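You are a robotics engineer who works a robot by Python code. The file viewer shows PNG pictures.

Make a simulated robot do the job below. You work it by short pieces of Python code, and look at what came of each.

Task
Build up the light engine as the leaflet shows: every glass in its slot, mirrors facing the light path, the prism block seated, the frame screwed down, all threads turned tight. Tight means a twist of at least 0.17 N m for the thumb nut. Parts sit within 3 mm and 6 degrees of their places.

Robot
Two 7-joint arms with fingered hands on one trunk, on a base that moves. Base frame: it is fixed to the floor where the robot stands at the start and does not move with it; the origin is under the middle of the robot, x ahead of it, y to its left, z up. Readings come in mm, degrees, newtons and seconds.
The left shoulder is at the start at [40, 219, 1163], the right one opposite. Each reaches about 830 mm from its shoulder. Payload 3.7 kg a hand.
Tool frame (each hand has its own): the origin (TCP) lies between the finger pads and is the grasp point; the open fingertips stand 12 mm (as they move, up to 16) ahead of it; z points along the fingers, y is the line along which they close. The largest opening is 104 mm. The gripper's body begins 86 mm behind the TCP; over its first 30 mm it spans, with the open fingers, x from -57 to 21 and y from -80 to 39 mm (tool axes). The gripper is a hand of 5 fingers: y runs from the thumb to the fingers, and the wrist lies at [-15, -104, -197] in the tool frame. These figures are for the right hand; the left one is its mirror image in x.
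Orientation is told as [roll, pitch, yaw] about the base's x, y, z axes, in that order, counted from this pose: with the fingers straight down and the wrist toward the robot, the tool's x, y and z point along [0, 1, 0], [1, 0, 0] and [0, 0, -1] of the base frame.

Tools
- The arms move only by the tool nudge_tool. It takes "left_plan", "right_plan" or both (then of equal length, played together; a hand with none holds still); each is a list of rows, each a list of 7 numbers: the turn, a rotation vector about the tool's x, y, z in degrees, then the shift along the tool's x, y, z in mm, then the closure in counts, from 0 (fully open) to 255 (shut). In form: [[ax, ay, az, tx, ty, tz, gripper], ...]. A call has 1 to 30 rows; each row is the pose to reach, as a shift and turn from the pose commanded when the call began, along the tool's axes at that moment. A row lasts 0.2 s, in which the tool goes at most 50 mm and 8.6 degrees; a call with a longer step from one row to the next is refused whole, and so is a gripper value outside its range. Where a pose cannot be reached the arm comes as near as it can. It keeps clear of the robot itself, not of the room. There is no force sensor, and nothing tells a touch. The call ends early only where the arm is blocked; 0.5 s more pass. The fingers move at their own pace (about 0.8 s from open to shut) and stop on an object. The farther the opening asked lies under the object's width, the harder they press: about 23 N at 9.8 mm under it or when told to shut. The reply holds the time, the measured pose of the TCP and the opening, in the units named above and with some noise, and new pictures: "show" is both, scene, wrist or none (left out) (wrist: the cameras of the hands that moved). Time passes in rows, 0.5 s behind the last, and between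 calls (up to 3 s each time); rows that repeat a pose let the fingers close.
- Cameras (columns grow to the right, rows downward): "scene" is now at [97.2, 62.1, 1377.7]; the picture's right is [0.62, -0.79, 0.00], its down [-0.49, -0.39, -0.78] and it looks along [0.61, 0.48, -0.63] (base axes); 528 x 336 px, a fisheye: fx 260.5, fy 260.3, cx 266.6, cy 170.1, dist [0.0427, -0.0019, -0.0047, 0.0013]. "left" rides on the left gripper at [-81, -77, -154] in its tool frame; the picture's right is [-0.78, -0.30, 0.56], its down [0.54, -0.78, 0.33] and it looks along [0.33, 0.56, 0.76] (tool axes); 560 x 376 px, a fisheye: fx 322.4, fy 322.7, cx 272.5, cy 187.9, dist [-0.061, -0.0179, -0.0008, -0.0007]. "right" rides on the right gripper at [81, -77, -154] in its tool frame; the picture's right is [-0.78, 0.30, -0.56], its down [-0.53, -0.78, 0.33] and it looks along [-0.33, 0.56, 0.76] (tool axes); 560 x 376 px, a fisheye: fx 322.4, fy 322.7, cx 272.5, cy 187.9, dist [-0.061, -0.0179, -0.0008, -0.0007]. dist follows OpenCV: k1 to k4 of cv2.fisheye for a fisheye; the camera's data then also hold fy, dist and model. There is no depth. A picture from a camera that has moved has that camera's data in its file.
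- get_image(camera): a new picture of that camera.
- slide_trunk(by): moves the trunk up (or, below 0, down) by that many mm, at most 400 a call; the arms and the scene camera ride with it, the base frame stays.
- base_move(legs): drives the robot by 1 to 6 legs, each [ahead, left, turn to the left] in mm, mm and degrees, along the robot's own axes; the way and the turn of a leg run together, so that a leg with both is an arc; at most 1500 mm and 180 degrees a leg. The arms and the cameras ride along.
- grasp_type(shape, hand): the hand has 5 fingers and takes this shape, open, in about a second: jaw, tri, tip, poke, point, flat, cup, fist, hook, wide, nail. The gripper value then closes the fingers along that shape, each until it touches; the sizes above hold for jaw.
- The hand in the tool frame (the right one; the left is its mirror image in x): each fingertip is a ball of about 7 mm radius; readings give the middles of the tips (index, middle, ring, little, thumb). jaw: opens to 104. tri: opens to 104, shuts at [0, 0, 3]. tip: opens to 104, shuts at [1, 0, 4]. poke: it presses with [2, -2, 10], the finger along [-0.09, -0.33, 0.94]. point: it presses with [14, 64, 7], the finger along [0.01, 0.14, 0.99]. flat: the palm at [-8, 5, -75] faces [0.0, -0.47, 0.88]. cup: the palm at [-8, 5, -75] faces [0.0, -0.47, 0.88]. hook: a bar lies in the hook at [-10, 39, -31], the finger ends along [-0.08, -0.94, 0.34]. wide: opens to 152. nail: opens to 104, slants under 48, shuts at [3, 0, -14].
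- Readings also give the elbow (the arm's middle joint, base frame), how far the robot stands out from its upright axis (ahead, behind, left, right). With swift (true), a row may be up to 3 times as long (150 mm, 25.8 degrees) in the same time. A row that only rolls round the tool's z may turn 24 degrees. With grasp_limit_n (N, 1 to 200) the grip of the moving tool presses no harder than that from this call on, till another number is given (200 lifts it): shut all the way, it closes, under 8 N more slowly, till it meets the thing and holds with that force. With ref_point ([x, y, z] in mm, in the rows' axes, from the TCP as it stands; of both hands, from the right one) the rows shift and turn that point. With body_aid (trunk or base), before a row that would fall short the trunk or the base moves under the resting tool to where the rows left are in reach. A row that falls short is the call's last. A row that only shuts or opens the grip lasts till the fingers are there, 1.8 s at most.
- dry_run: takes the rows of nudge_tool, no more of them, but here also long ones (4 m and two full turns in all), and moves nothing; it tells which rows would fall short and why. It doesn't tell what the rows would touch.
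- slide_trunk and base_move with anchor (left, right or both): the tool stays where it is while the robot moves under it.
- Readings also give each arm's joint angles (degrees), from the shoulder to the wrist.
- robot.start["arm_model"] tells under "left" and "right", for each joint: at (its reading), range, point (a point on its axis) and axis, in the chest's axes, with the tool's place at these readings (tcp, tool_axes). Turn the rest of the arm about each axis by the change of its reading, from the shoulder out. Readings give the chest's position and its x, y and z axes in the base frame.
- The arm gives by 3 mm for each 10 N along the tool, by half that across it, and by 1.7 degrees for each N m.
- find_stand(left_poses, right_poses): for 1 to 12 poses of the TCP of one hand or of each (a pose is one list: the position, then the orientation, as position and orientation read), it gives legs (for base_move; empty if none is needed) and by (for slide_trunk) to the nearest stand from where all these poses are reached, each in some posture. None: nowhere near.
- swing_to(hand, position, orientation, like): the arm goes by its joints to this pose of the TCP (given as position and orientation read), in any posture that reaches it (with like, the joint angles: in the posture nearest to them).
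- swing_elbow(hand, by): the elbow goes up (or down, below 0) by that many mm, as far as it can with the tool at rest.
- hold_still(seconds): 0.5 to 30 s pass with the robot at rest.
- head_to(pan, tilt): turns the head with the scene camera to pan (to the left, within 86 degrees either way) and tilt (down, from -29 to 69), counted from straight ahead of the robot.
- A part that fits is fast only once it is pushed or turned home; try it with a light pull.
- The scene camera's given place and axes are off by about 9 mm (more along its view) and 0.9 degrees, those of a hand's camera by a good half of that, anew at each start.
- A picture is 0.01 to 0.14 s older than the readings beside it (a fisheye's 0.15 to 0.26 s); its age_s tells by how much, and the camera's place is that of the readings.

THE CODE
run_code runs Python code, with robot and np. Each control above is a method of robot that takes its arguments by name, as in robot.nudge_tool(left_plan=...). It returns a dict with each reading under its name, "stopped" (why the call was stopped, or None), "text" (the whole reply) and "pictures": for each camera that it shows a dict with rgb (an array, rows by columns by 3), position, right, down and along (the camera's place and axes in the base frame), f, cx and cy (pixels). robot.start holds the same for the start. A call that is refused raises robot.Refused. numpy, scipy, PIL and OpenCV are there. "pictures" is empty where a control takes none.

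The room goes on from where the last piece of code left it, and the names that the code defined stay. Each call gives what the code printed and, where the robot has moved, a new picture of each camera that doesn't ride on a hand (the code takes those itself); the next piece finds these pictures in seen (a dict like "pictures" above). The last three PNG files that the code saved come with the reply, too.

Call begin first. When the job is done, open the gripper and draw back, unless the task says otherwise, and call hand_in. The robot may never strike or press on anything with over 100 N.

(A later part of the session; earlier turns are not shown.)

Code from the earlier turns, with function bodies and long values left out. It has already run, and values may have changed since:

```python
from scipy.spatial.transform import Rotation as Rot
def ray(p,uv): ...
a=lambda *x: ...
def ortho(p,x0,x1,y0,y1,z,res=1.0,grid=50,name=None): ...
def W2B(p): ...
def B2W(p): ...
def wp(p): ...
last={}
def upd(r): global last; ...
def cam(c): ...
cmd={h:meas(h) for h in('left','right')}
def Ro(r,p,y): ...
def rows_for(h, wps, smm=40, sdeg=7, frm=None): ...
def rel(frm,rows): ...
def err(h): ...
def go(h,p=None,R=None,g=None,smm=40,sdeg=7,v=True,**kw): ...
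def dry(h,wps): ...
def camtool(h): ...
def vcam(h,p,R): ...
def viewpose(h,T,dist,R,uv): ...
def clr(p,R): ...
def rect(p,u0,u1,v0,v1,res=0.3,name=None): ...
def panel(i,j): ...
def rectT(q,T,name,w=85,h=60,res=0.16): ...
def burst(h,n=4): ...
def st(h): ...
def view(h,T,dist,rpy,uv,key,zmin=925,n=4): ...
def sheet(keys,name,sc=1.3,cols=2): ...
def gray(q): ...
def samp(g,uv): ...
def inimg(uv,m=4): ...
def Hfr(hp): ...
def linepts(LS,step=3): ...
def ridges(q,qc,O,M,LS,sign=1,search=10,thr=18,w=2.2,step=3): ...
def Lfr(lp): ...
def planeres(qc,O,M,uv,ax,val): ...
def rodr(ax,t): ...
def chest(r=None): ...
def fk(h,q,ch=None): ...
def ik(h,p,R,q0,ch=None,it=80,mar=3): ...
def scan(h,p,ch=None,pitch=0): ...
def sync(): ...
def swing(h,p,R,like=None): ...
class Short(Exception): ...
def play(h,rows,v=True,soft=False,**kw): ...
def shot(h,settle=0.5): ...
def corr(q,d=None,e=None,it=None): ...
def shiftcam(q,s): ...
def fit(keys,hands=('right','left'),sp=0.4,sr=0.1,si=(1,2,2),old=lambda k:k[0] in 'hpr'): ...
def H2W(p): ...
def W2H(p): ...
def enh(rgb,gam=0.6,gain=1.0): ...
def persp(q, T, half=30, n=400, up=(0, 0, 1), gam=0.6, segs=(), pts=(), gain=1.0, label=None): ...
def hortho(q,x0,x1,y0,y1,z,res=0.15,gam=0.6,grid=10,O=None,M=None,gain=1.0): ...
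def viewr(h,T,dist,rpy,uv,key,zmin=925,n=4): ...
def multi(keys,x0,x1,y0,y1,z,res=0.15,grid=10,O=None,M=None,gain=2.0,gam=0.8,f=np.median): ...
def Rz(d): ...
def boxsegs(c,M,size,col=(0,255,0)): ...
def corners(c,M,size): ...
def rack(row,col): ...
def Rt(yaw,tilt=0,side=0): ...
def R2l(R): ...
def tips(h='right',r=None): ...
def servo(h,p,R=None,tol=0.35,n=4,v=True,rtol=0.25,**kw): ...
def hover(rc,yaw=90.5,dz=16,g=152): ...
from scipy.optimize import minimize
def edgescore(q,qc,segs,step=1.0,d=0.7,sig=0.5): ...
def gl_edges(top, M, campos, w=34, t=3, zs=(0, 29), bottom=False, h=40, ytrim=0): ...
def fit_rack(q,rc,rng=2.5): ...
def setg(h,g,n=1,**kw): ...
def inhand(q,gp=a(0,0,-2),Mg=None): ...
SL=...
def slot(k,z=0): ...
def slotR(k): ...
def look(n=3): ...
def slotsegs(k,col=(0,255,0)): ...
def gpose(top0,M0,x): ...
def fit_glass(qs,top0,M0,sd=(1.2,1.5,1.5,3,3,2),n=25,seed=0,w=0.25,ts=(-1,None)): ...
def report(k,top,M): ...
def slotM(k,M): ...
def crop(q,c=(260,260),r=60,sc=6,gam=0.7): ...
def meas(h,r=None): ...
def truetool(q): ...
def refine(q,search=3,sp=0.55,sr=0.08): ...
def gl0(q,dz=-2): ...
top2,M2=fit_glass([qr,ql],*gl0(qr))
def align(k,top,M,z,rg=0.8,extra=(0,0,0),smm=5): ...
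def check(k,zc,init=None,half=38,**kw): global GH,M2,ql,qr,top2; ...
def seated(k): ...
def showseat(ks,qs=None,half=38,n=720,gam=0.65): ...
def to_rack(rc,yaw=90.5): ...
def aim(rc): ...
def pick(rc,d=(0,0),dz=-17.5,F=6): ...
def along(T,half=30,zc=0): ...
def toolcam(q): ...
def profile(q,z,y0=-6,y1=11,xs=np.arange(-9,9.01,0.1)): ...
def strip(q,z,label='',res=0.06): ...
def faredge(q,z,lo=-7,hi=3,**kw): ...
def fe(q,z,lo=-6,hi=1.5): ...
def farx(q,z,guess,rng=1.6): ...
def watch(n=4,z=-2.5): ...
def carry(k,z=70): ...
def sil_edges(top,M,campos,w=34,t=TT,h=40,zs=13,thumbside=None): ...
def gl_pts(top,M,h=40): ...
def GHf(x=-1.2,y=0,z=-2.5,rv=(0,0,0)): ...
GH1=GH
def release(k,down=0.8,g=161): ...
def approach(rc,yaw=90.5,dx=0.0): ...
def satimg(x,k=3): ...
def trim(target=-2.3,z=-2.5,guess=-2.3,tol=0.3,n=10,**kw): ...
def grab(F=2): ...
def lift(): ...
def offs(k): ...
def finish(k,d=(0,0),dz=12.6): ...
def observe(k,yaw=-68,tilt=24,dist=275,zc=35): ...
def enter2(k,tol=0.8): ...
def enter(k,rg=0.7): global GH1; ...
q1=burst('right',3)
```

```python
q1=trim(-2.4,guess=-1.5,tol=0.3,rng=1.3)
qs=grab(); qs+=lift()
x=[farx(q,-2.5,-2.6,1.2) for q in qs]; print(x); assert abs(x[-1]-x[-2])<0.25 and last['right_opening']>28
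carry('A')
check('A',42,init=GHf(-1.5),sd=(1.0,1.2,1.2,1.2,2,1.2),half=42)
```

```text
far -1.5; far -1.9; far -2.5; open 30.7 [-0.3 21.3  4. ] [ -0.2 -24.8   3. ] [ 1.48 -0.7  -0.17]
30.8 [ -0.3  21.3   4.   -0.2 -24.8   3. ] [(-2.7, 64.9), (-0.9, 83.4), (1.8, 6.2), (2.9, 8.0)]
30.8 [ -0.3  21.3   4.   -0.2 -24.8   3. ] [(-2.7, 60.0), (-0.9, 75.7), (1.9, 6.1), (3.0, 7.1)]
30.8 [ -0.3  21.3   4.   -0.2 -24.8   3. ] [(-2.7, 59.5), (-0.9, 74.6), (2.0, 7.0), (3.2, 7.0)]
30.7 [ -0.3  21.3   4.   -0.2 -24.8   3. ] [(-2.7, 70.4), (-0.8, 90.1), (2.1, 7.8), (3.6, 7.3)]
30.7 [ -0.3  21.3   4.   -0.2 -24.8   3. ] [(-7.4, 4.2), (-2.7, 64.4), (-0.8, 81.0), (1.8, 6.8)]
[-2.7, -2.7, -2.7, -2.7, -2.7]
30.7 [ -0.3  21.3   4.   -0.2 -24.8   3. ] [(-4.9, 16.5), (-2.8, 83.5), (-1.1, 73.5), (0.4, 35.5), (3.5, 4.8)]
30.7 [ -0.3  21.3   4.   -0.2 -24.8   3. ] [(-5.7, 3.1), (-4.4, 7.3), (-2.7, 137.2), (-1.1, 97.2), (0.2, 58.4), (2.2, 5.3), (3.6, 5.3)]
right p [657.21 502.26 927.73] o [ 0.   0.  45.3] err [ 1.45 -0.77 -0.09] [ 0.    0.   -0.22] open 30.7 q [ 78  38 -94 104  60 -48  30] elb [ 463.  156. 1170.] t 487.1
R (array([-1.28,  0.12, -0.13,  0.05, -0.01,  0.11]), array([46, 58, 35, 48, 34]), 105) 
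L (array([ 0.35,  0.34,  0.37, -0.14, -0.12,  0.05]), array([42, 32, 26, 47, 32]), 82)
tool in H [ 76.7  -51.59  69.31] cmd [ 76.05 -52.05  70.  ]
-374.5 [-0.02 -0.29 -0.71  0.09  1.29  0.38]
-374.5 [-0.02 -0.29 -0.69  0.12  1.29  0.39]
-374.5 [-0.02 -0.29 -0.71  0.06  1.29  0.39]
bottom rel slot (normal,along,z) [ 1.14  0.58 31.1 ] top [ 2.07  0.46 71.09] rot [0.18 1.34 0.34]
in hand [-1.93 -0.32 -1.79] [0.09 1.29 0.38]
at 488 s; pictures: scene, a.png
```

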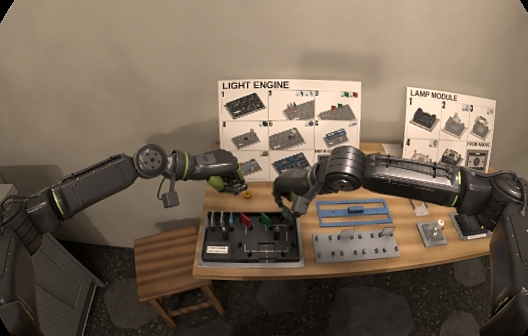

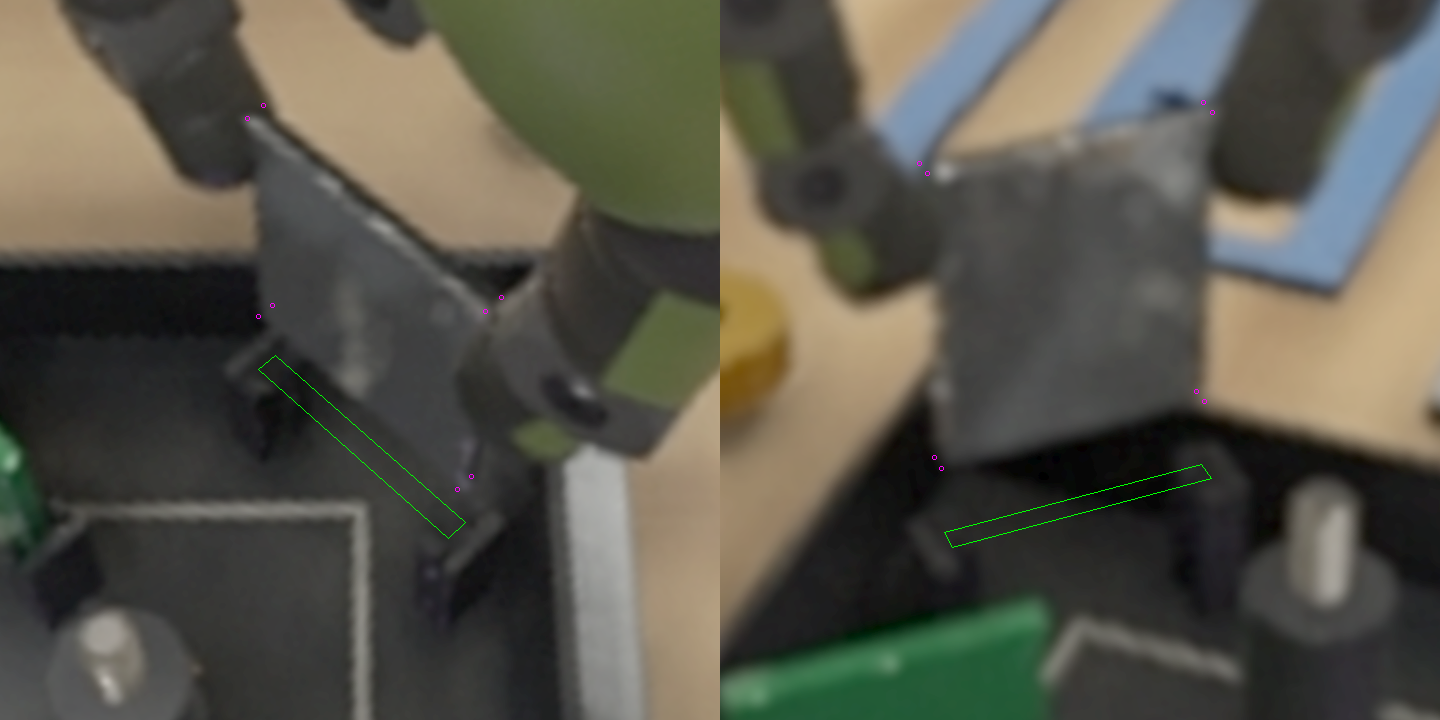

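```python
enter('A',rg=0.6)
```

```text
right p [654.48 503.46 920.13] o [-0.6  0.  45.5] err [ 0.28 -0.38 -0.07] [0.22 0.07 0.18] open 30.7 q [ 77  38 -94 105  58 -48  31] elb [ 462.  156. 1165.] t 488.9
R (array([-0.2 ,  0.33, -0.46,  0.04,  0.1 ,  0.09]), array([46, 59, 35, 46, 33]), 105) 
L (array([ 0.3 ,  0.31,  0.33, -0.14, -0.12,  0.05]), array([43, 31, 26, 47, 31]), 81)
tool in H [ 75.26 -51.3   61.89] cmd [ 74.51 -51.22  62.38]
-357.5 [-0.05  0.25  0.11 -1.53  0.22 -0.6 ]
-357.5 [-0.06  0.25  0.12 -1.53  0.21 -0.65]
-357.5 [-0.05  0.25  0.11 -1.6   0.2  -0.63]
bottom rel slot (normal,along,z) [ 0.24 -0.55 23.81] top [ 0.85  0.43 63.8 ] rot [-1.4   0.86 -0.28]
in hand [-1.96  0.46 -1.89] [-1.45  1.51 -0.2 ]
right p [653.57 505.15 910.73] o [-0.6  0.  45.5] err [-0.64  1.31  1.35] [0.22 0.07 0.18] open 30.7 q [ 76  37 -94 104  57 -48  31] elb [ 464.  159. 1160.] t 491.8
30.7 [ -0.3  21.3   4.   -0.2 -24.8   3. ] [(-7.6, 12.5), (-5.9, 11.1), (-4.3, 9.2), (-2.6, 22.7), (-1.2, 69.8), (0.2, 52.6)]
R (array([-0.3 ,  0.32, -0.28,  0.06,  0.09,  0.04]), array([46, 58, 35, 46, 34]), 96) 
L (array([ 0.32,  0.25,  0.37, -0.13, -0.12,  0.05]), array([43, 28, 26, 47, 31]), 80)
tool in H [ 75.16 -50.39  51.55] cmd [ 74.51 -51.22  51.57]
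-325.0 [-0.45  0.12  1.24 -1.9   0.05 -0.21]
-325.0 [-0.45  0.12  1.24 -1.96  0.07 -0.22]
-325.0 [-0.45  0.13  1.24 -1.82  0.07 -0.21]
bottom rel slot (normal,along,z) [-0.76 -0.25 14.61] top [-0.32  1.   54.59] rot [-1.79  0.64  0.08]
in hand [-1.53  0.46 -3.02] [-1.82  1.34  0.19]
at 493 s; pictures: scene, a.png
```

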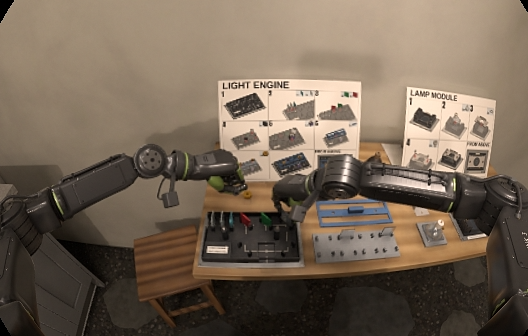

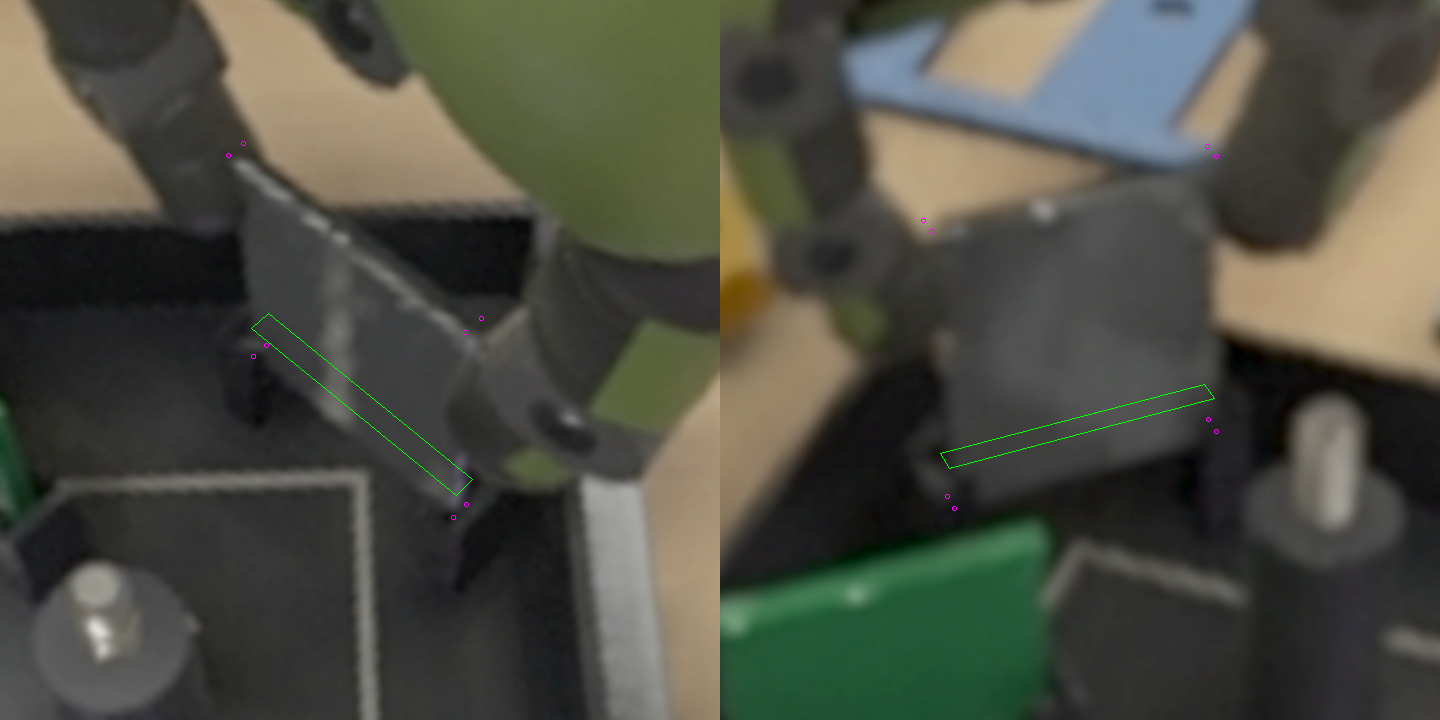

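```python
qs=finish('A',(0.2,-0.3),13.0)
```

```text
right p [655.14 504.26 896.53] o [-0.6  0.  45.5] err [0.73 0.71 0.15] [0.22 0.07 0.18] open 30.7 q [ 75  37 -94 103  55 -46  31] elb [ 461.  160. 1152.] t 495.5
30.7 [ -0.3  21.3   4.   -0.2 -24.8   3. ] [(-7.0, 4.7), (-3.1, 26.3), (-1.3, 69.7), (0.1, 53.8), (1.8, 3.8), (2.8, 3.3)]
open 38.4 [-0.3 27.   3.9] [ -0.1 -26.4   3.1] [1.22 0.63 0.15]
R (array([-0.25,  1.32,  0.1 , -0.07,  0.01, -0.04]), array([46, 55, 35, 45, 35]), 114) 
L (array([ 0.34,  0.33,  0.37, -0.13, -0.12,  0.05]), array([42, 30, 26, 47, 31]), 82)
at 502 s; pictures: scene, a.png
```

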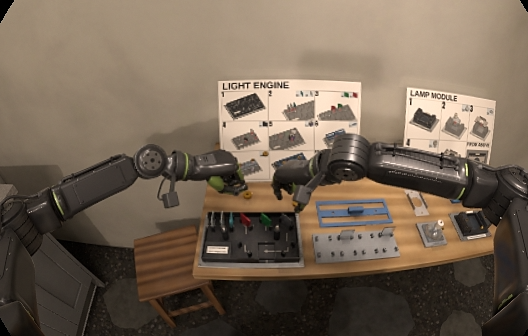

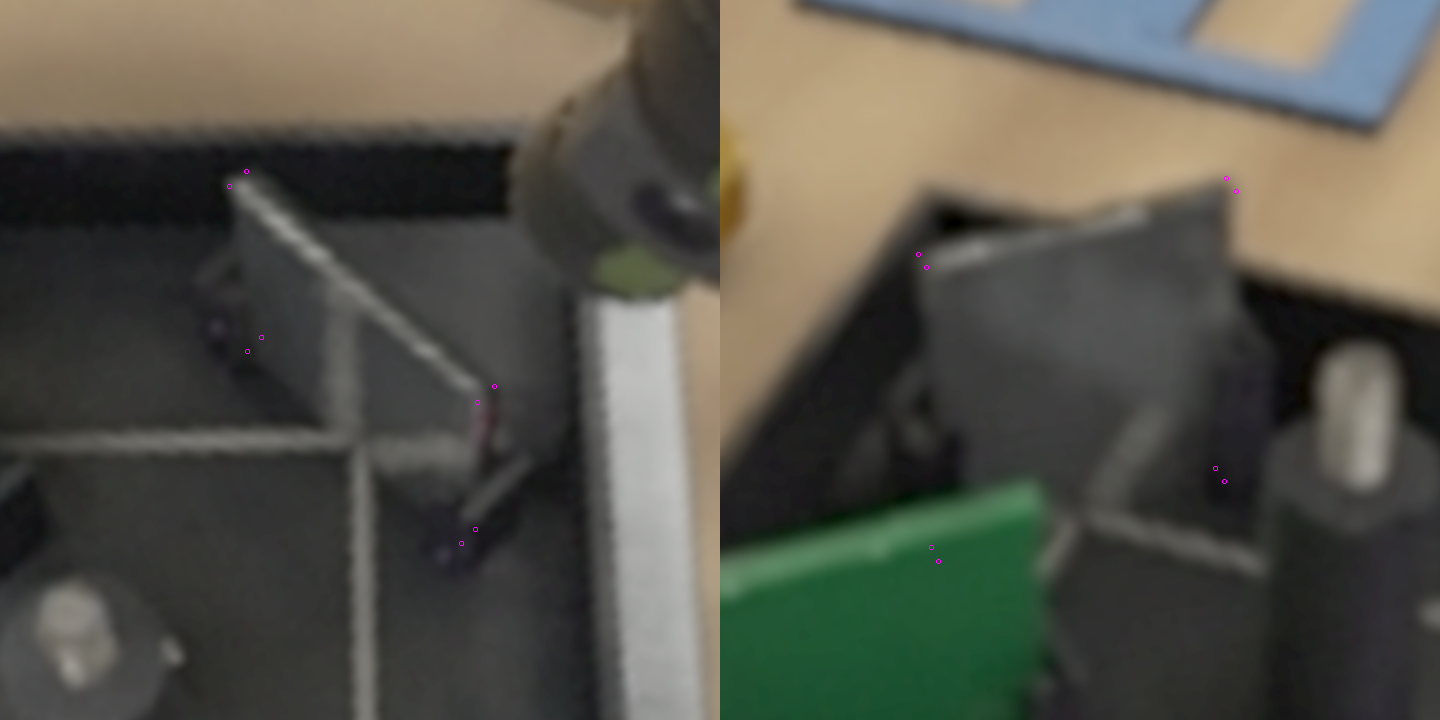

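```python
q=approach((1,1))
go('right',cmd['right'][0]+a(0.0,0,-17),smm=4)
q1=burst('right',3); print(fe(q1,-2.5,-7,3)); sheet([strip(q1,-2.5)],'a.png',1,1)
R=Rt(-105,26); p=viewpose('left',slot('C',35),320,R,(385,170)); print(p,ray(vcam('left',p,R),a(385,170)),dry('left',[(p,R)])); pC,RC=p,R
```

```text
right p [612.5  353.12 910.53] o [-0.1  0.1 90.3] err [ 1.41  0.53 -0.47] [-0.1 -0.1 -0.2] open 40.8 q [ 72  56 -87  95 112 -59 -64] elb [ 391.   82. 1168.] t 507.6
[(-1.2, 65.1), (0.6, 87.5), (2.6, 4.6), (3.9, 3.7)]
right p [611.88 351.4  893.33] o [-0.1  0.1 90.3] err [ 0.79 -1.19 -0.67] [-0.1 -0.1 -0.2] open 40.8 q [ 70  56 -88  93 112 -57 -66] elb [ 391.   84. 1164.] t 509.5
[(-3.4, 4.1), (-1.8, 66.4), (-0.0, 89.7), (2.8, 5.7)]
[684.38 600.12 976.84] [-0.19 -0.78 -0.59] every row is in reach
left fingertips at the last pose, as now bent (base frame): [[563.0, 742.0, 1027.0], [578.0, 743.0, 1026.0], [595.0, 746.0, 1029.0], [607.0, 747.0, 1033.0], [546.0, 706.0, 1003.0]]
at 510 s; pictures: scene, b.png, a.png
```

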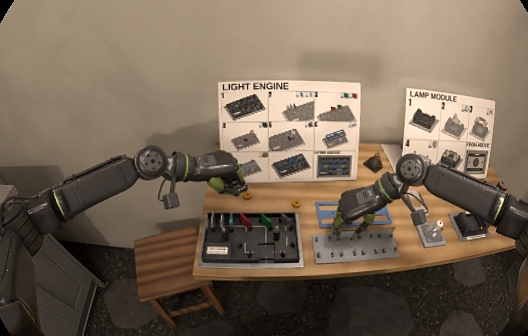

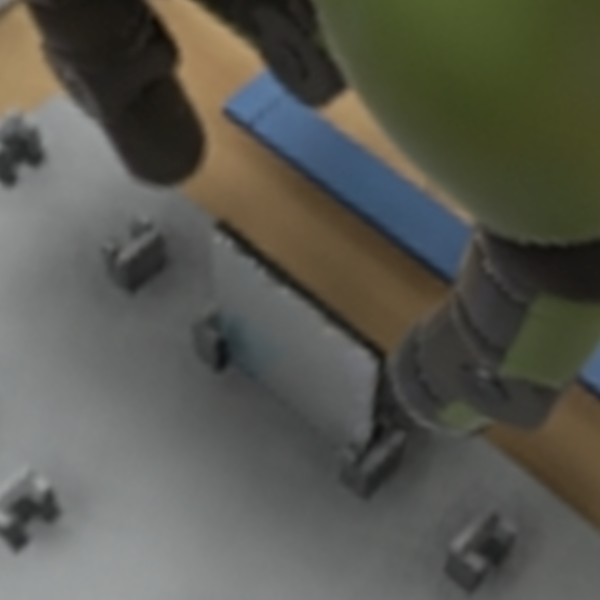

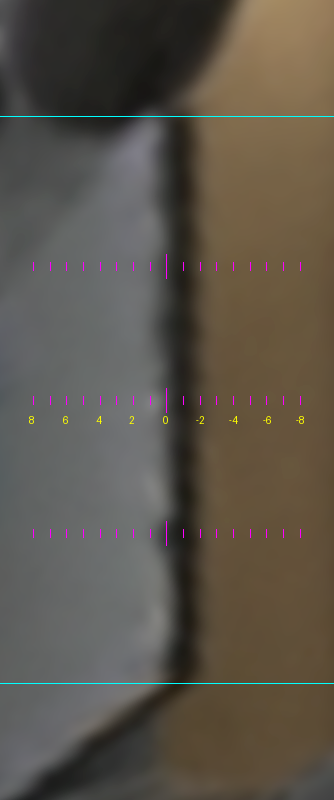

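```python
q1=trim(-2.4,guess=-1.8,tol=0.3,rng=1.3)
qs=grab(); qs+=lift()
x=[farx(q,-2.5,-2.6,1.2) for q in qs]; print(x); assert abs(x[-1]-x[-2])<0.25 and last['right_opening']>28
SL['tmp']=(0,-52,45)
carry('tmp',105)
check('tmp',85,init=GHf(-1.5),sd=(1.0,1.2,1.2,1.2,2,1.2),half=42)
```

```text
far -1.7; far -1.7; far -2.7; open 31.6 [-0.3 21.   4.2] [ -0.1 -24.1   3. ] [ 0.33  0.07 -0.97]
31.7 [ -0.3  21.    4.2  -0.4 -25.1   3. ] [(-3.2, 65.1), (-1.2, 92.6), (0.3, 11.6), (2.3, 6.3), (3.7, 6.1)]
31.7 [ -0.3  21.    4.2  -0.4 -25.1   3. ] [(-3.1, 74.5), (-1.2, 101.8), (0.4, 10.0), (1.8, 6.6), (3.0, 6.3)]
31.7 [ -0.3  21.    4.2  -0.4 -25.1   3. ] [(-3.1, 76.0), (-1.2, 109.5), (0.3, 14.4), (2.1, 6.5), (2.9, 6.2)]
31.7 [ -0.3  21.    4.2  -0.4 -25.1   3. ] [(-6.5, 7.8), (-5.0, 18.0), (-3.1, 76.3), (-1.0, 100.1), (1.0, 4.2), (2.0, 5.9), (2.6, 6.0)]
31.7 [ -0.3  21.    4.2  -0.4 -25.1   3. ] [(-5.0, 17.0), (-3.1, 74.2), (-1.1, 95.9), (2.1, 5.7)]
[-3.2, -3.1, -3.1, -3.1, -3.1]
31.8 [ -0.3  21.    4.2  -0.4 -25.1   3. ] [(-7.1, 6.7), (-3.2, 86.5), (-1.6, 82.1), (-0.1, 37.9), (2.5, 3.4)]
31.8 [ -0.3  21.    4.2  -0.4 -25.1   3. ] [(-6.5, 68.1), (-5.0, 4.1), (-3.2, 20.9), (-1.5, 68.5), (-0.2, 39.0), (1.9, 4.6)]
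right p [580.59 502.74 963.43] o [-0.1 -0.1 45.5] err [0.87 0.35 0.61] [ 0.   -0.14 -0.02] open 31.8 q [ 81  43 -94 123  54 -55  43] elb [ 449.  130. 1192.] t 525.8
R (array([-0.01,  0.78, -0.88,  0.04,  0.07, -0.01]), array([44, 44, 18, 46, 35]), 95) 
L (array([ 0.3 ,  0.33,  0.34, -0.14, -0.11,  0.05]), array([42, 30, 25, 44, 31]), 80)
tool in H [  0.95 -52.   104.41] cmd [ -0. -52. 105.]
-335.4 [-1.35 -1.43  1.71  2.52 -1.29  0.55]
-335.4 [-1.34 -1.43  1.7   2.51 -1.31  0.58]
-335.4 [-1.35 -1.43  1.7   2.49 -1.29  0.55]
bottom rel slot (normal,along,z) [ 1.34  0.2  68.64] top [  0.37  -1.66 108.59] rot [ 2.65 -1.41  0.64]
in hand [ 0.29 -2.32 -4.18] [ 2.52 -1.29  0.55]
at 527 s; pictures: scene, a.png
```

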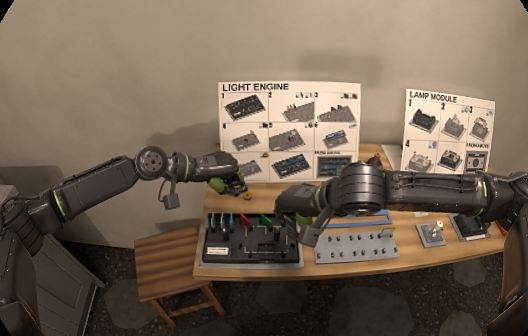

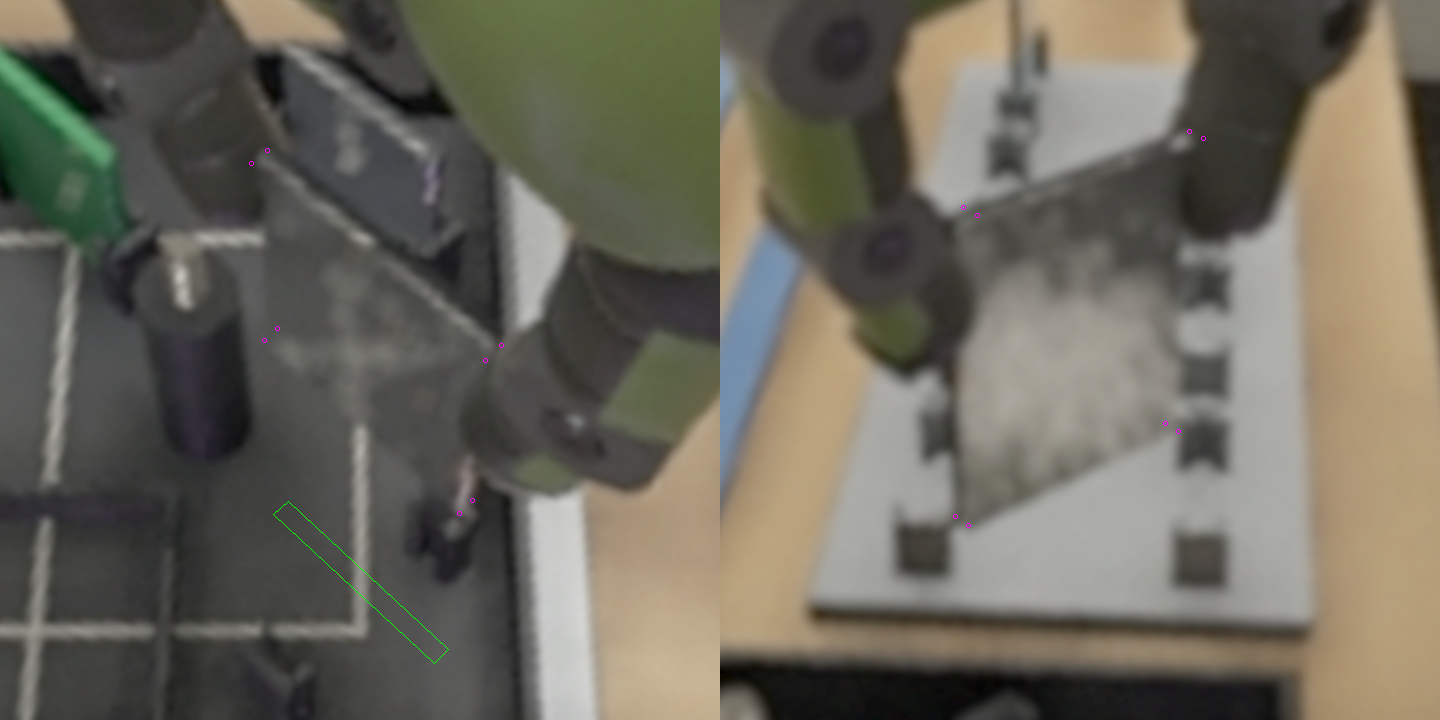

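```python
go('left',pC+a(0,0,0),RC)
go('right',slot('C',115),v=False,smm=10)
go('right',slot('C',115),slotR('C'),sdeg=6)
go('right',slot('C',70),smm=12); watch(1)
def fit_glass(qs,top0,M0,sd=(1.2,1.5,1.5,3,3,2),w=0.25,ts=(-1,None),toppiv=True):
    qcs=[corr(q) for q in qs]; sd=np.array(sd,float); rng=np.random.default_rng(0)
    def gp(x):
        D=M0@Rot.from_rotvec(x[3:],degrees=True).as_matrix(); return top0+M0@x[:3],D
    def f(x,sig):
        top,M=gp(x)
        return -sum(edgescore(q,qc,sil_edges(top,M,qc['position'],thumbside=t_),step=1.5,d=sig) for q,qc,t_ in zip(qs,qcs,ts))+w*((x/sd)**2).sum()
    X=[np.zeros(6)]+[rng.normal(size=6)*sd for i in range(300)]; X.sort(key=lambda x:f(x,1.6)); out=[]
    for x in X[:4]:
        for sig in(1.6,0.7):
            s=minimize(f,x,args=(sig,),method='Nelder-Mead',options=dict(maxfev=300,xatol=.03,fatol=.02,initial_simplex=np.vstack([x,x+np.diag(sd*.4)]))); x=s.x
        out.append((s.fun,x))
    out.sort(key=lambda o:o[0])
    for o in out[:2]: print(round(o[0],1),o[1])
    return gp(out[0][1])
check('C',42,init=GHf(-1.9,-1.2,-2.6),sd=(0.3,0.6,0.6,1,2,0.8),w=1.0,half=42)
```

```text
left p [686.3  600.19 975.88] o [  -0.2  -26.4 -104.8] err [ 1.93  0.07 -0.96] [-0.34  0.28  0.11] open 95.9 q [ 68  27 -71  60 132 -76 -85] elb [ 480.  902. 1130.] t 528.3
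right p [579.91 502.35 971.03] o [  0.    0.  -44.6] err [ 0.19  0.02 -1.79] [-0.   -0.   -0.12] open 31.8 q [  87   15  -99  113   60 -112  141] elb [ 519.  274. 1216.] t 532.5
right p [580.49 502.76 927.83] o [ -0.1   0.  -44.4] err [0.78 0.42 0.01] [-0.07  0.07  0.08] open 31.8 q [  88   12 -110  110   60 -102  145] elb [ 518.  287. 1220.] t 534.3
31.8 [ -0.3  21.    4.2  -0.4 -25.1   3. ] [(-7.4, 5.2), (-6.0, 3.3), (-4.9, 6.5), (-3.0, 126.3), (-1.5, 81.8), (0.2, 30.3)]
R (array([ 0.09, -0.88,  0.8 , -0.02,  0.09,  0.03]), array([45, 39, 27, 41, 34]), 38) 
L (array([ 0.51, -0.78, -0.1 , -0.06, -0.02, -0.08]), array([41, 11, 22, 44, 26]), 35)
tool in H [  1.78 -52.33  71.33] cmd [  0.   -52.05  70.  ]
-371.4 [-0.1  -0.03 -0.12  0.83  1.62  0.04]
-371.4 [-0.1  -0.03 -0.13  0.84  1.62  0.02]
bottom rel slot (normal,along,z) [-0.38  0.85 33.83] top [ 0.74  0.22 73.81] rot [0.91 1.6  0.1 ]
in hand [-1.8  -1.23 -2.48] [0.83 1.62 0.04]
at 536 s; pictures: scene, a.png
```

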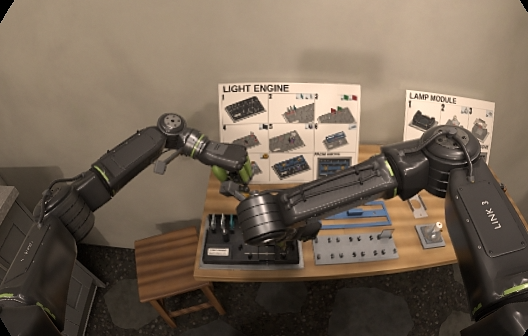

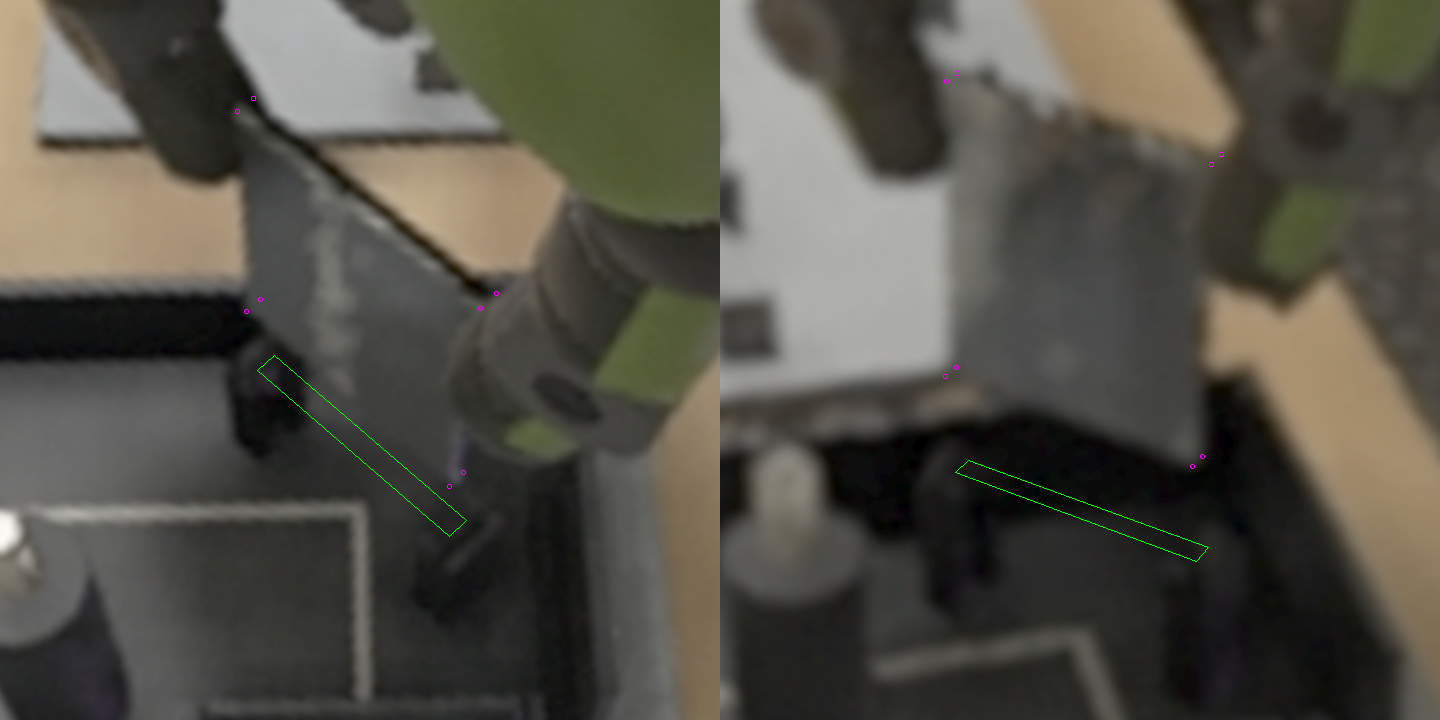

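```python
def enter2(k,tol=0.8):
    for i in range(4):
        check(k,35,init=GH1,sd=(.3,.4,.5,.7,.7,.6),w=1.0); o=offs(k)
        if abs(o[0])<tol and abs(o[1])<tol+.1: break
        align(k,top2,M2,23.5,rg=0.0,extra=(o[0]*.45,o[1]*.45,0))
    else: raise Short('not centred')
    go('right',cmd['right'][0]+a(0,0,-(o[2]-18)),smm=1.5); watch(1)
    if last['right_opening']<27.5: raise Short('slip')
    go('right',cmd['right'][0]+a(0,0,-5),smm=1.5); watch(1)
    check(k,30,init=GH1,sd=(.7,.7,1.5,1.2,1.2,1),half=42)
enter('C',rg=0.7)
```

```text
right p [579.67 502.7  917.23] o [ -0.8   0.6 -44.3] err [ 0.04 -0.19 -0.26] [ 0.21 -0.25  0.25] open 31.8 q [  87   12 -110  109   60 -102  145] elb [ 520.  285. 1214.] t 537.6
R (array([ 0.21, -1.53, -0.82,  0.11,  0.03, -0.02]), array([45, 37, 27, 40, 34]), 32) 
L (array([ 0.49, -0.78, -0.07, -0.05, -0.01, -0.09]), array([41, 11, 19, 44, 28]), 35)
tool in H [  1.23 -51.58  59.29] cmd [ -0.09 -51.5   59.68]
-397.7 [-0.09  0.23  0.18 -0.1  -0.03  0.54]
-397.7 [-0.09  0.21  0.18 -0.08 -0.05  0.52]
bottom rel slot (normal,along,z) [-0.11 -0.29 21.99] top [ 0.48 -0.44 61.99] rot [0.22 0.84 0.65]
in hand [-1.72 -1.01 -2.67] [0.73 1.59 0.58]
right p [579.99 502.24 913.43] o [ -0.7   0.5 -44.4] err [ 0.37 -0.65 -0.07] [ 0.21 -0.39  0.15] open 31.8 q [  87   12 -111  109   59 -101  145] elb [ 520.  287. 1210.] t 539.4
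31.8 [ -0.3  21.    4.2  -0.4 -25.1   3. ] [(-5.9, 7.5), (-3.0, 131.9), (-1.4, 75.8), (0.5, 12.5)]
right p [580.18 502.71 907.83] o [ -0.7   0.5 -44.3] err [ 0.55 -0.18 -0.67] [ 0.21 -0.39  0.25] open 31.8 q [  86   12 -111  108   58 -101  145] elb [ 520.  289. 1207.] t 540.9
31.8 [ -0.3  21.    4.2  -0.4 -25.1   3. ] [(-6.4, 16.9), (-4.6, 16.1), (-3.0, 90.3), (-1.4, 78.0), (0.2, 15.9)]
R (array([-0.63, -1.51, -0.24,  0.13, -0.01,  0.03]), array([45, 37, 27, 40, 34]), 27) 
L (array([ 0.49, -0.77, -0.1 , -0.05, -0.02, -0.09]), array([41, 12, 12, 41, 27]), 35)
tool in H [  1.84 -51.28  50.29] cmd [ -0.09 -51.5   50.68]
-370.9 [-1.03  0.58  1.43 -0.7  -0.8  -1.12]
-369.9 [-0.99  0.37  1.43 -0.23 -1.09 -0.1 ]
bottom rel slot (normal,along,z) [-1.12 -0.16 14.26] top [-1.08  0.13 54.25] rot [-0.4   0.05 -1.02]
in hand [-0.81 -0.67 -3.95] [ 0.11  0.82 -1.07]
at 542 s; pictures: scene, a.png
```

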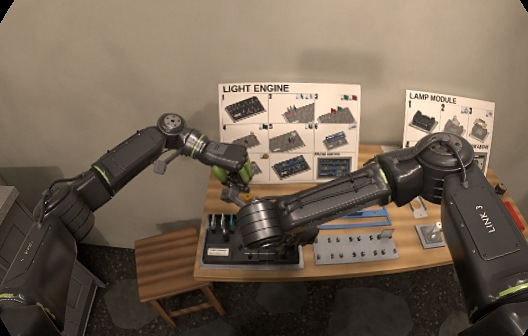

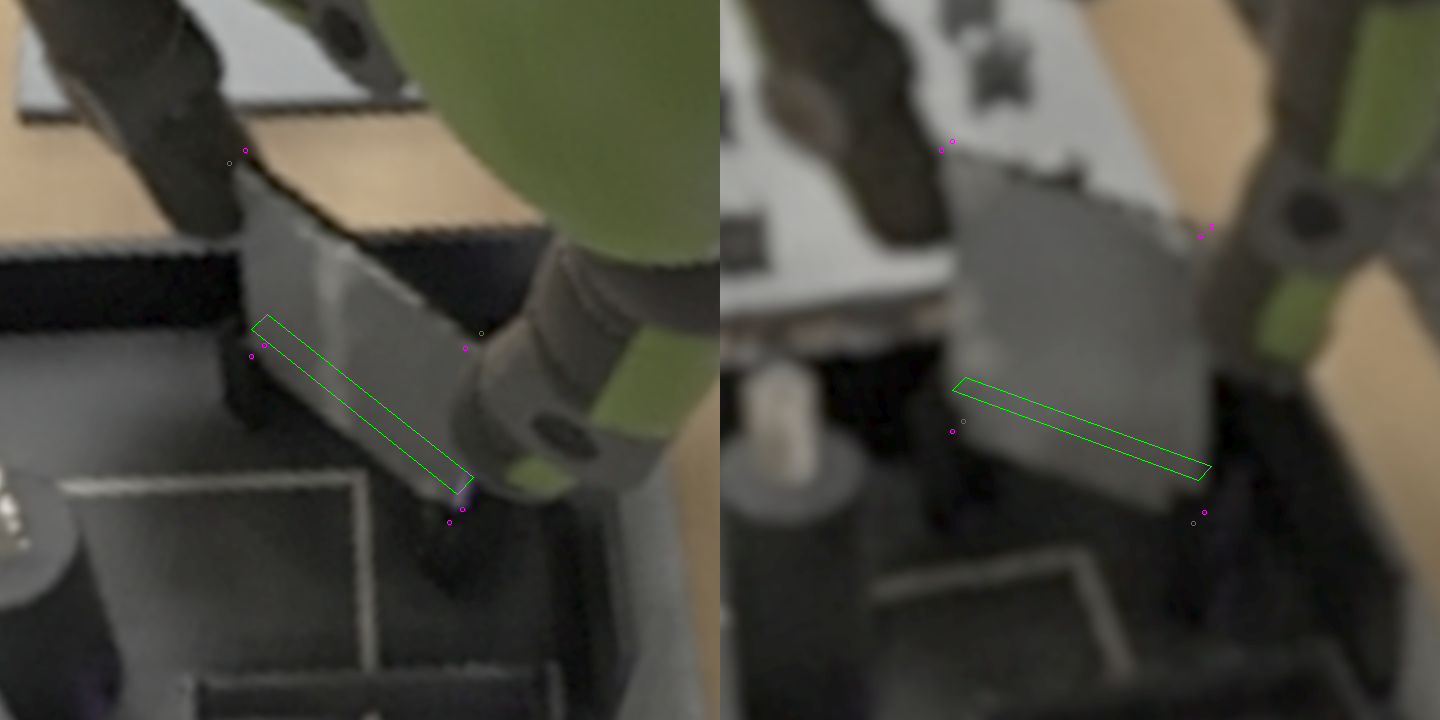

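```python
qs=finish('C',(-0.3,-0.3),12.8)
```

```text
right p [580.58 503.25 896.23] o [ -0.7   0.5 -44.3] err [1.25 0.66 0.53] [ 0.21 -0.39  0.25] open 31.8 q [  85   12 -112  107   57 -100  145] elb [ 521.  291. 1198.] t 544.6
31.8 [ -0.3  21.    4.2  -0.4 -25.1   3. ] [(-6.6, 17.0), (-4.9, 13.2), (-1.4, 71.9), (0.4, 22.1)]
open 38.3 [-0.1 26.1  3.7] [  0.9 -27.3   2.6] [ 0.18 -0.77 -0.77]
R (array([-0.35, -0.97,  0.33,  0.07,  0.03,  0.1 ]), array([45, 39, 28, 42, 32]), 43) 
L (array([ 0.88, -1.41, -0.45,  0.03,  0.05, -0.07]), array([39, 11, 13, 43, 29]), 35)
at 551 s; pictures: scene, a.png
```

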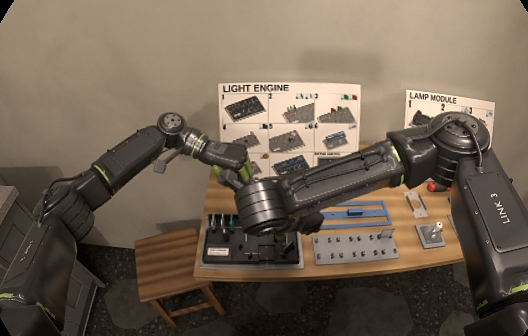

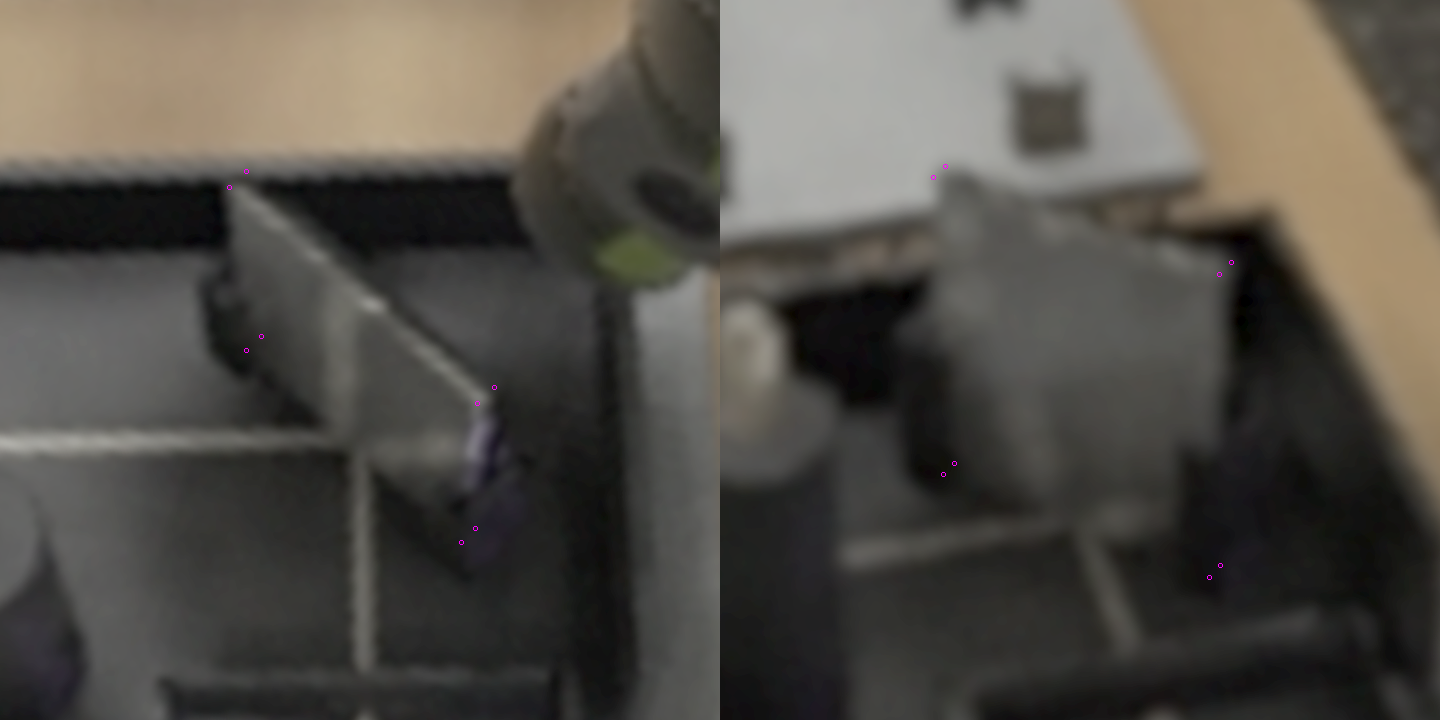

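```python
go('right',a(600,420,990),Ro(0,0,-45),g=152,smm=25)
observe('B',yaw=-68,tilt=24,dist=290)
R=Ro(0,0,-89.5); T=rack(1,3)+R@a(0.7,0,0)
go('right',T+a(0,0,90),Ro(0,0,-45),smm=30,v=False); go('right',T+a(0,0,70),R); go('right',T+a(0,0,16),smm=12)
q=burst('right',4); print(fe(q,14.5,-7,4)); sheet([strip(q,14.5)],'a.png',1,1); sheet([persp(q,rack(1,3),45,600,gam=0.9)],'b.png',1,1)
```

```text
right p [600.2  419.75 990.93] o [ -0.2  -0.3 -44.9] err [ 0.2  -0.25  0.93] [-0.35 -0.07  0.1 ] open 41.6 q [ 100   28 -109  120   64 -101  136] elb [ 491.  201. 1270.] t 552.6
[613.92 723.16 962.36] [ 0.31 -0.72 -0.62]
left p [613.68 722.28 961.68] o [ -0.3 -24.2 -67.4] err [-0.25 -0.88 -0.68] [-0.29  0.18  0.48] open 95.9 q [ 55  68 -72 108 123 -32 -59] elb [ 325. 1059. 1155.] t 554.9
right p [613.9  238.36 965.23] o [  0.    0.  -89.7] err [0.39 1.75 0.23] [-0.  -0.  -0.2] open 41.6 q [  96   48 -112  107   70 -104  149] elb [ 435.  112. 1251.] t 559.2
right p [612.74 238.16 910.93] o [  0.    0.  -89.6] err [-0.76  1.55 -0.07] [-0.  -0.  -0.1] open 41.6 q [  89   46 -113  104   65  -99  151] elb [ 442.  122. 1223.] t 560.5
[(-3.0, 63.0), (-1.1, 13.7)]
at 561 s; pictures: scene, a.png, b.png
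```

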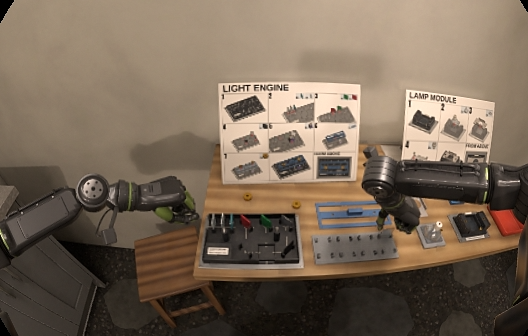

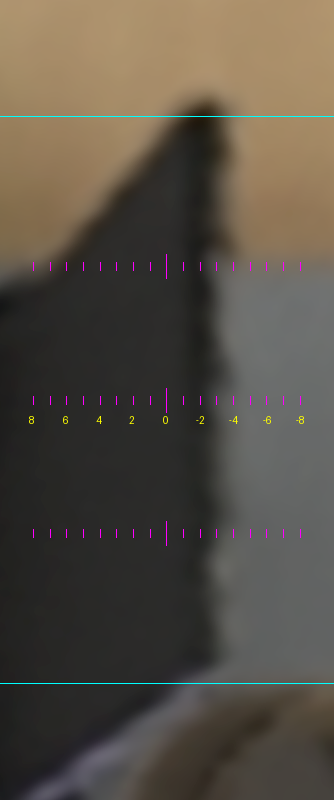

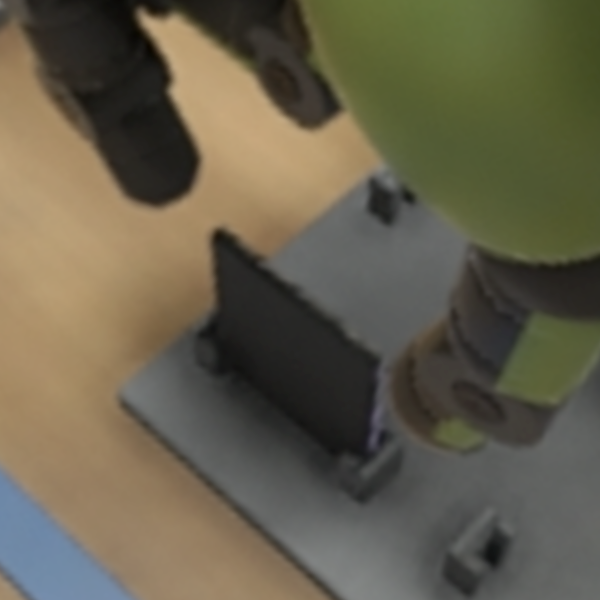

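```python
go('right',cmd['right'][0]+R@a(-0.8,0.5,0)+a(0,0,-17),smm=4)
q1=trim(-1.95,guess=-2.2,tol=0.3,rng=1.3); print(fe(q1,-2.5,-7,3)); sheet([strip(q1,-2.5)],'a.png',1,1)
```

```text
right p [612.42 236.9  893.33] o [  0.    0.2 -89.6] err [-0.29  0.79 -0.67] [ 0.2  0.  -0.1] open 41.6 q [  88   45 -114  102   64  -97  152] elb [ 442.  121. 1217.] t 562.4
Traceback (most recent call last):
  File "code97", line 3, in <module>
    q1=trim(-1.95,guess=-2.2,tol=0.3,rng=1.3); print(fe(q1,-2.5,-7,3)); sheet([strip(q1,-2.5)],'a.png',1,1)
  File "code72", line 5, in trim
    q=burst('right',3); x=farx(q,z,guess,**kw); print('far',x,end='; ')
                          ~~~~^^^^^^^^^^^^^^^^
  File "code62", line 3, in farx
    pk=[p for p in faredge(q,z) if abs(p[0]-guess)<rng]; m=max(p[1] for p in pk)
                                                           ~~~^^^^^^^^^^^^^^^^^^
ValueError: max() iterable argument is empty
at 563 s; pictures: scene
```

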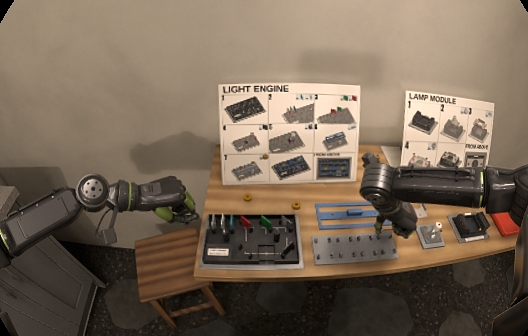

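```python
q1=burst('right',3); print(fe(q1,-2.5,-8,6)); sheet([strip(q1,-2.5)],'a.png',1,1); sheet([persp(q1,rack(1,3),45,600,gam=0.9)],'b.png',1,1)
```

```text
[(-6.9, 4.1), (-0.6, 85.6), (1.0, 22.8)]
at 563 s; pictures: scene, a.png, b.png
```

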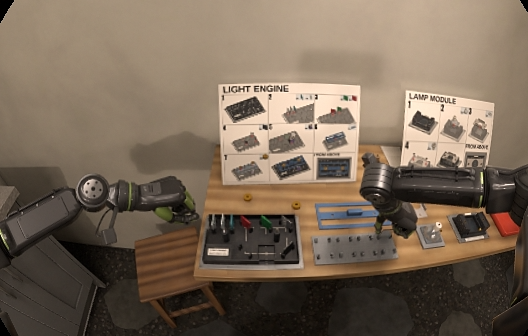

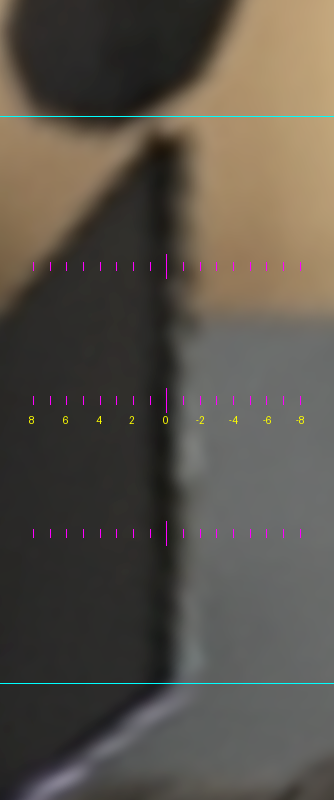

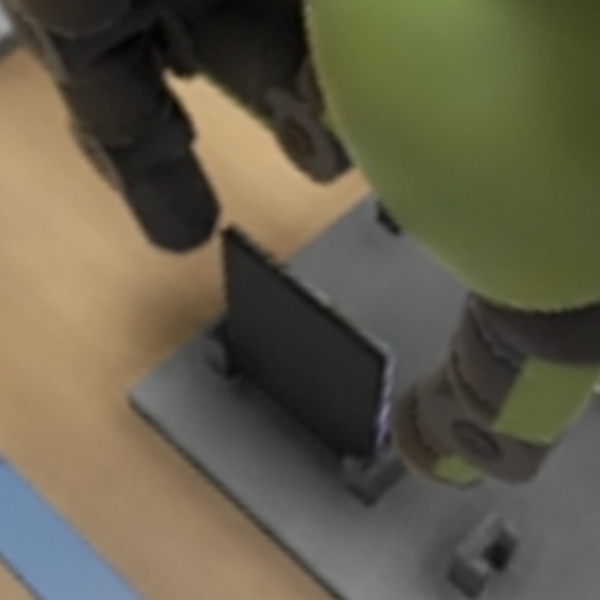

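```python
def farx(q,z,guess,rng=1.6):
    pk=[p for p in faredge(q,z) if abs(p[0]-guess)<rng]; m=max(p[1] for p in pk)
    return min(p[0] for p in pk if p[1]>0.5*m)
q1=trim(-1.6,guess=-0.8,tol=0.3,rng=2.0)
qs=grab(); qs+=lift()
x=[farx(q,-2.5,-2.0,1.4) for q in qs]; print(x); assert abs(x[-1]-x[-2])<0.25 and last['right_opening']>28
p=cmd['right'][0]; go('right',a(p[0],p[1],985),smm=20,v=False)
go('right',a(600,330,995),Ro(0,0,-10),smm=30,v=False)
carry('B')
check('B',42,init=GHf(-1.5,-0.8,-2.6),sd=(0.4,0.7,0.7,1,2,0.8),w=1.0,half=42)
```

```text
far -0.6; far -3.0; far -2.2; far -2.2; far -2.2; far -1.2; far -1.2; far -1.2; far -1.2; far -2.2; Traceback (most recent call last):
  File "code99", line 5, in <module>
    q1=trim(-1.6,guess=-0.8,tol=0.3,rng=2.0)
  File "code72", line 9, in trim
    raise Short('no trim')
Short: no trim
at 574 s; pictures: scene
```

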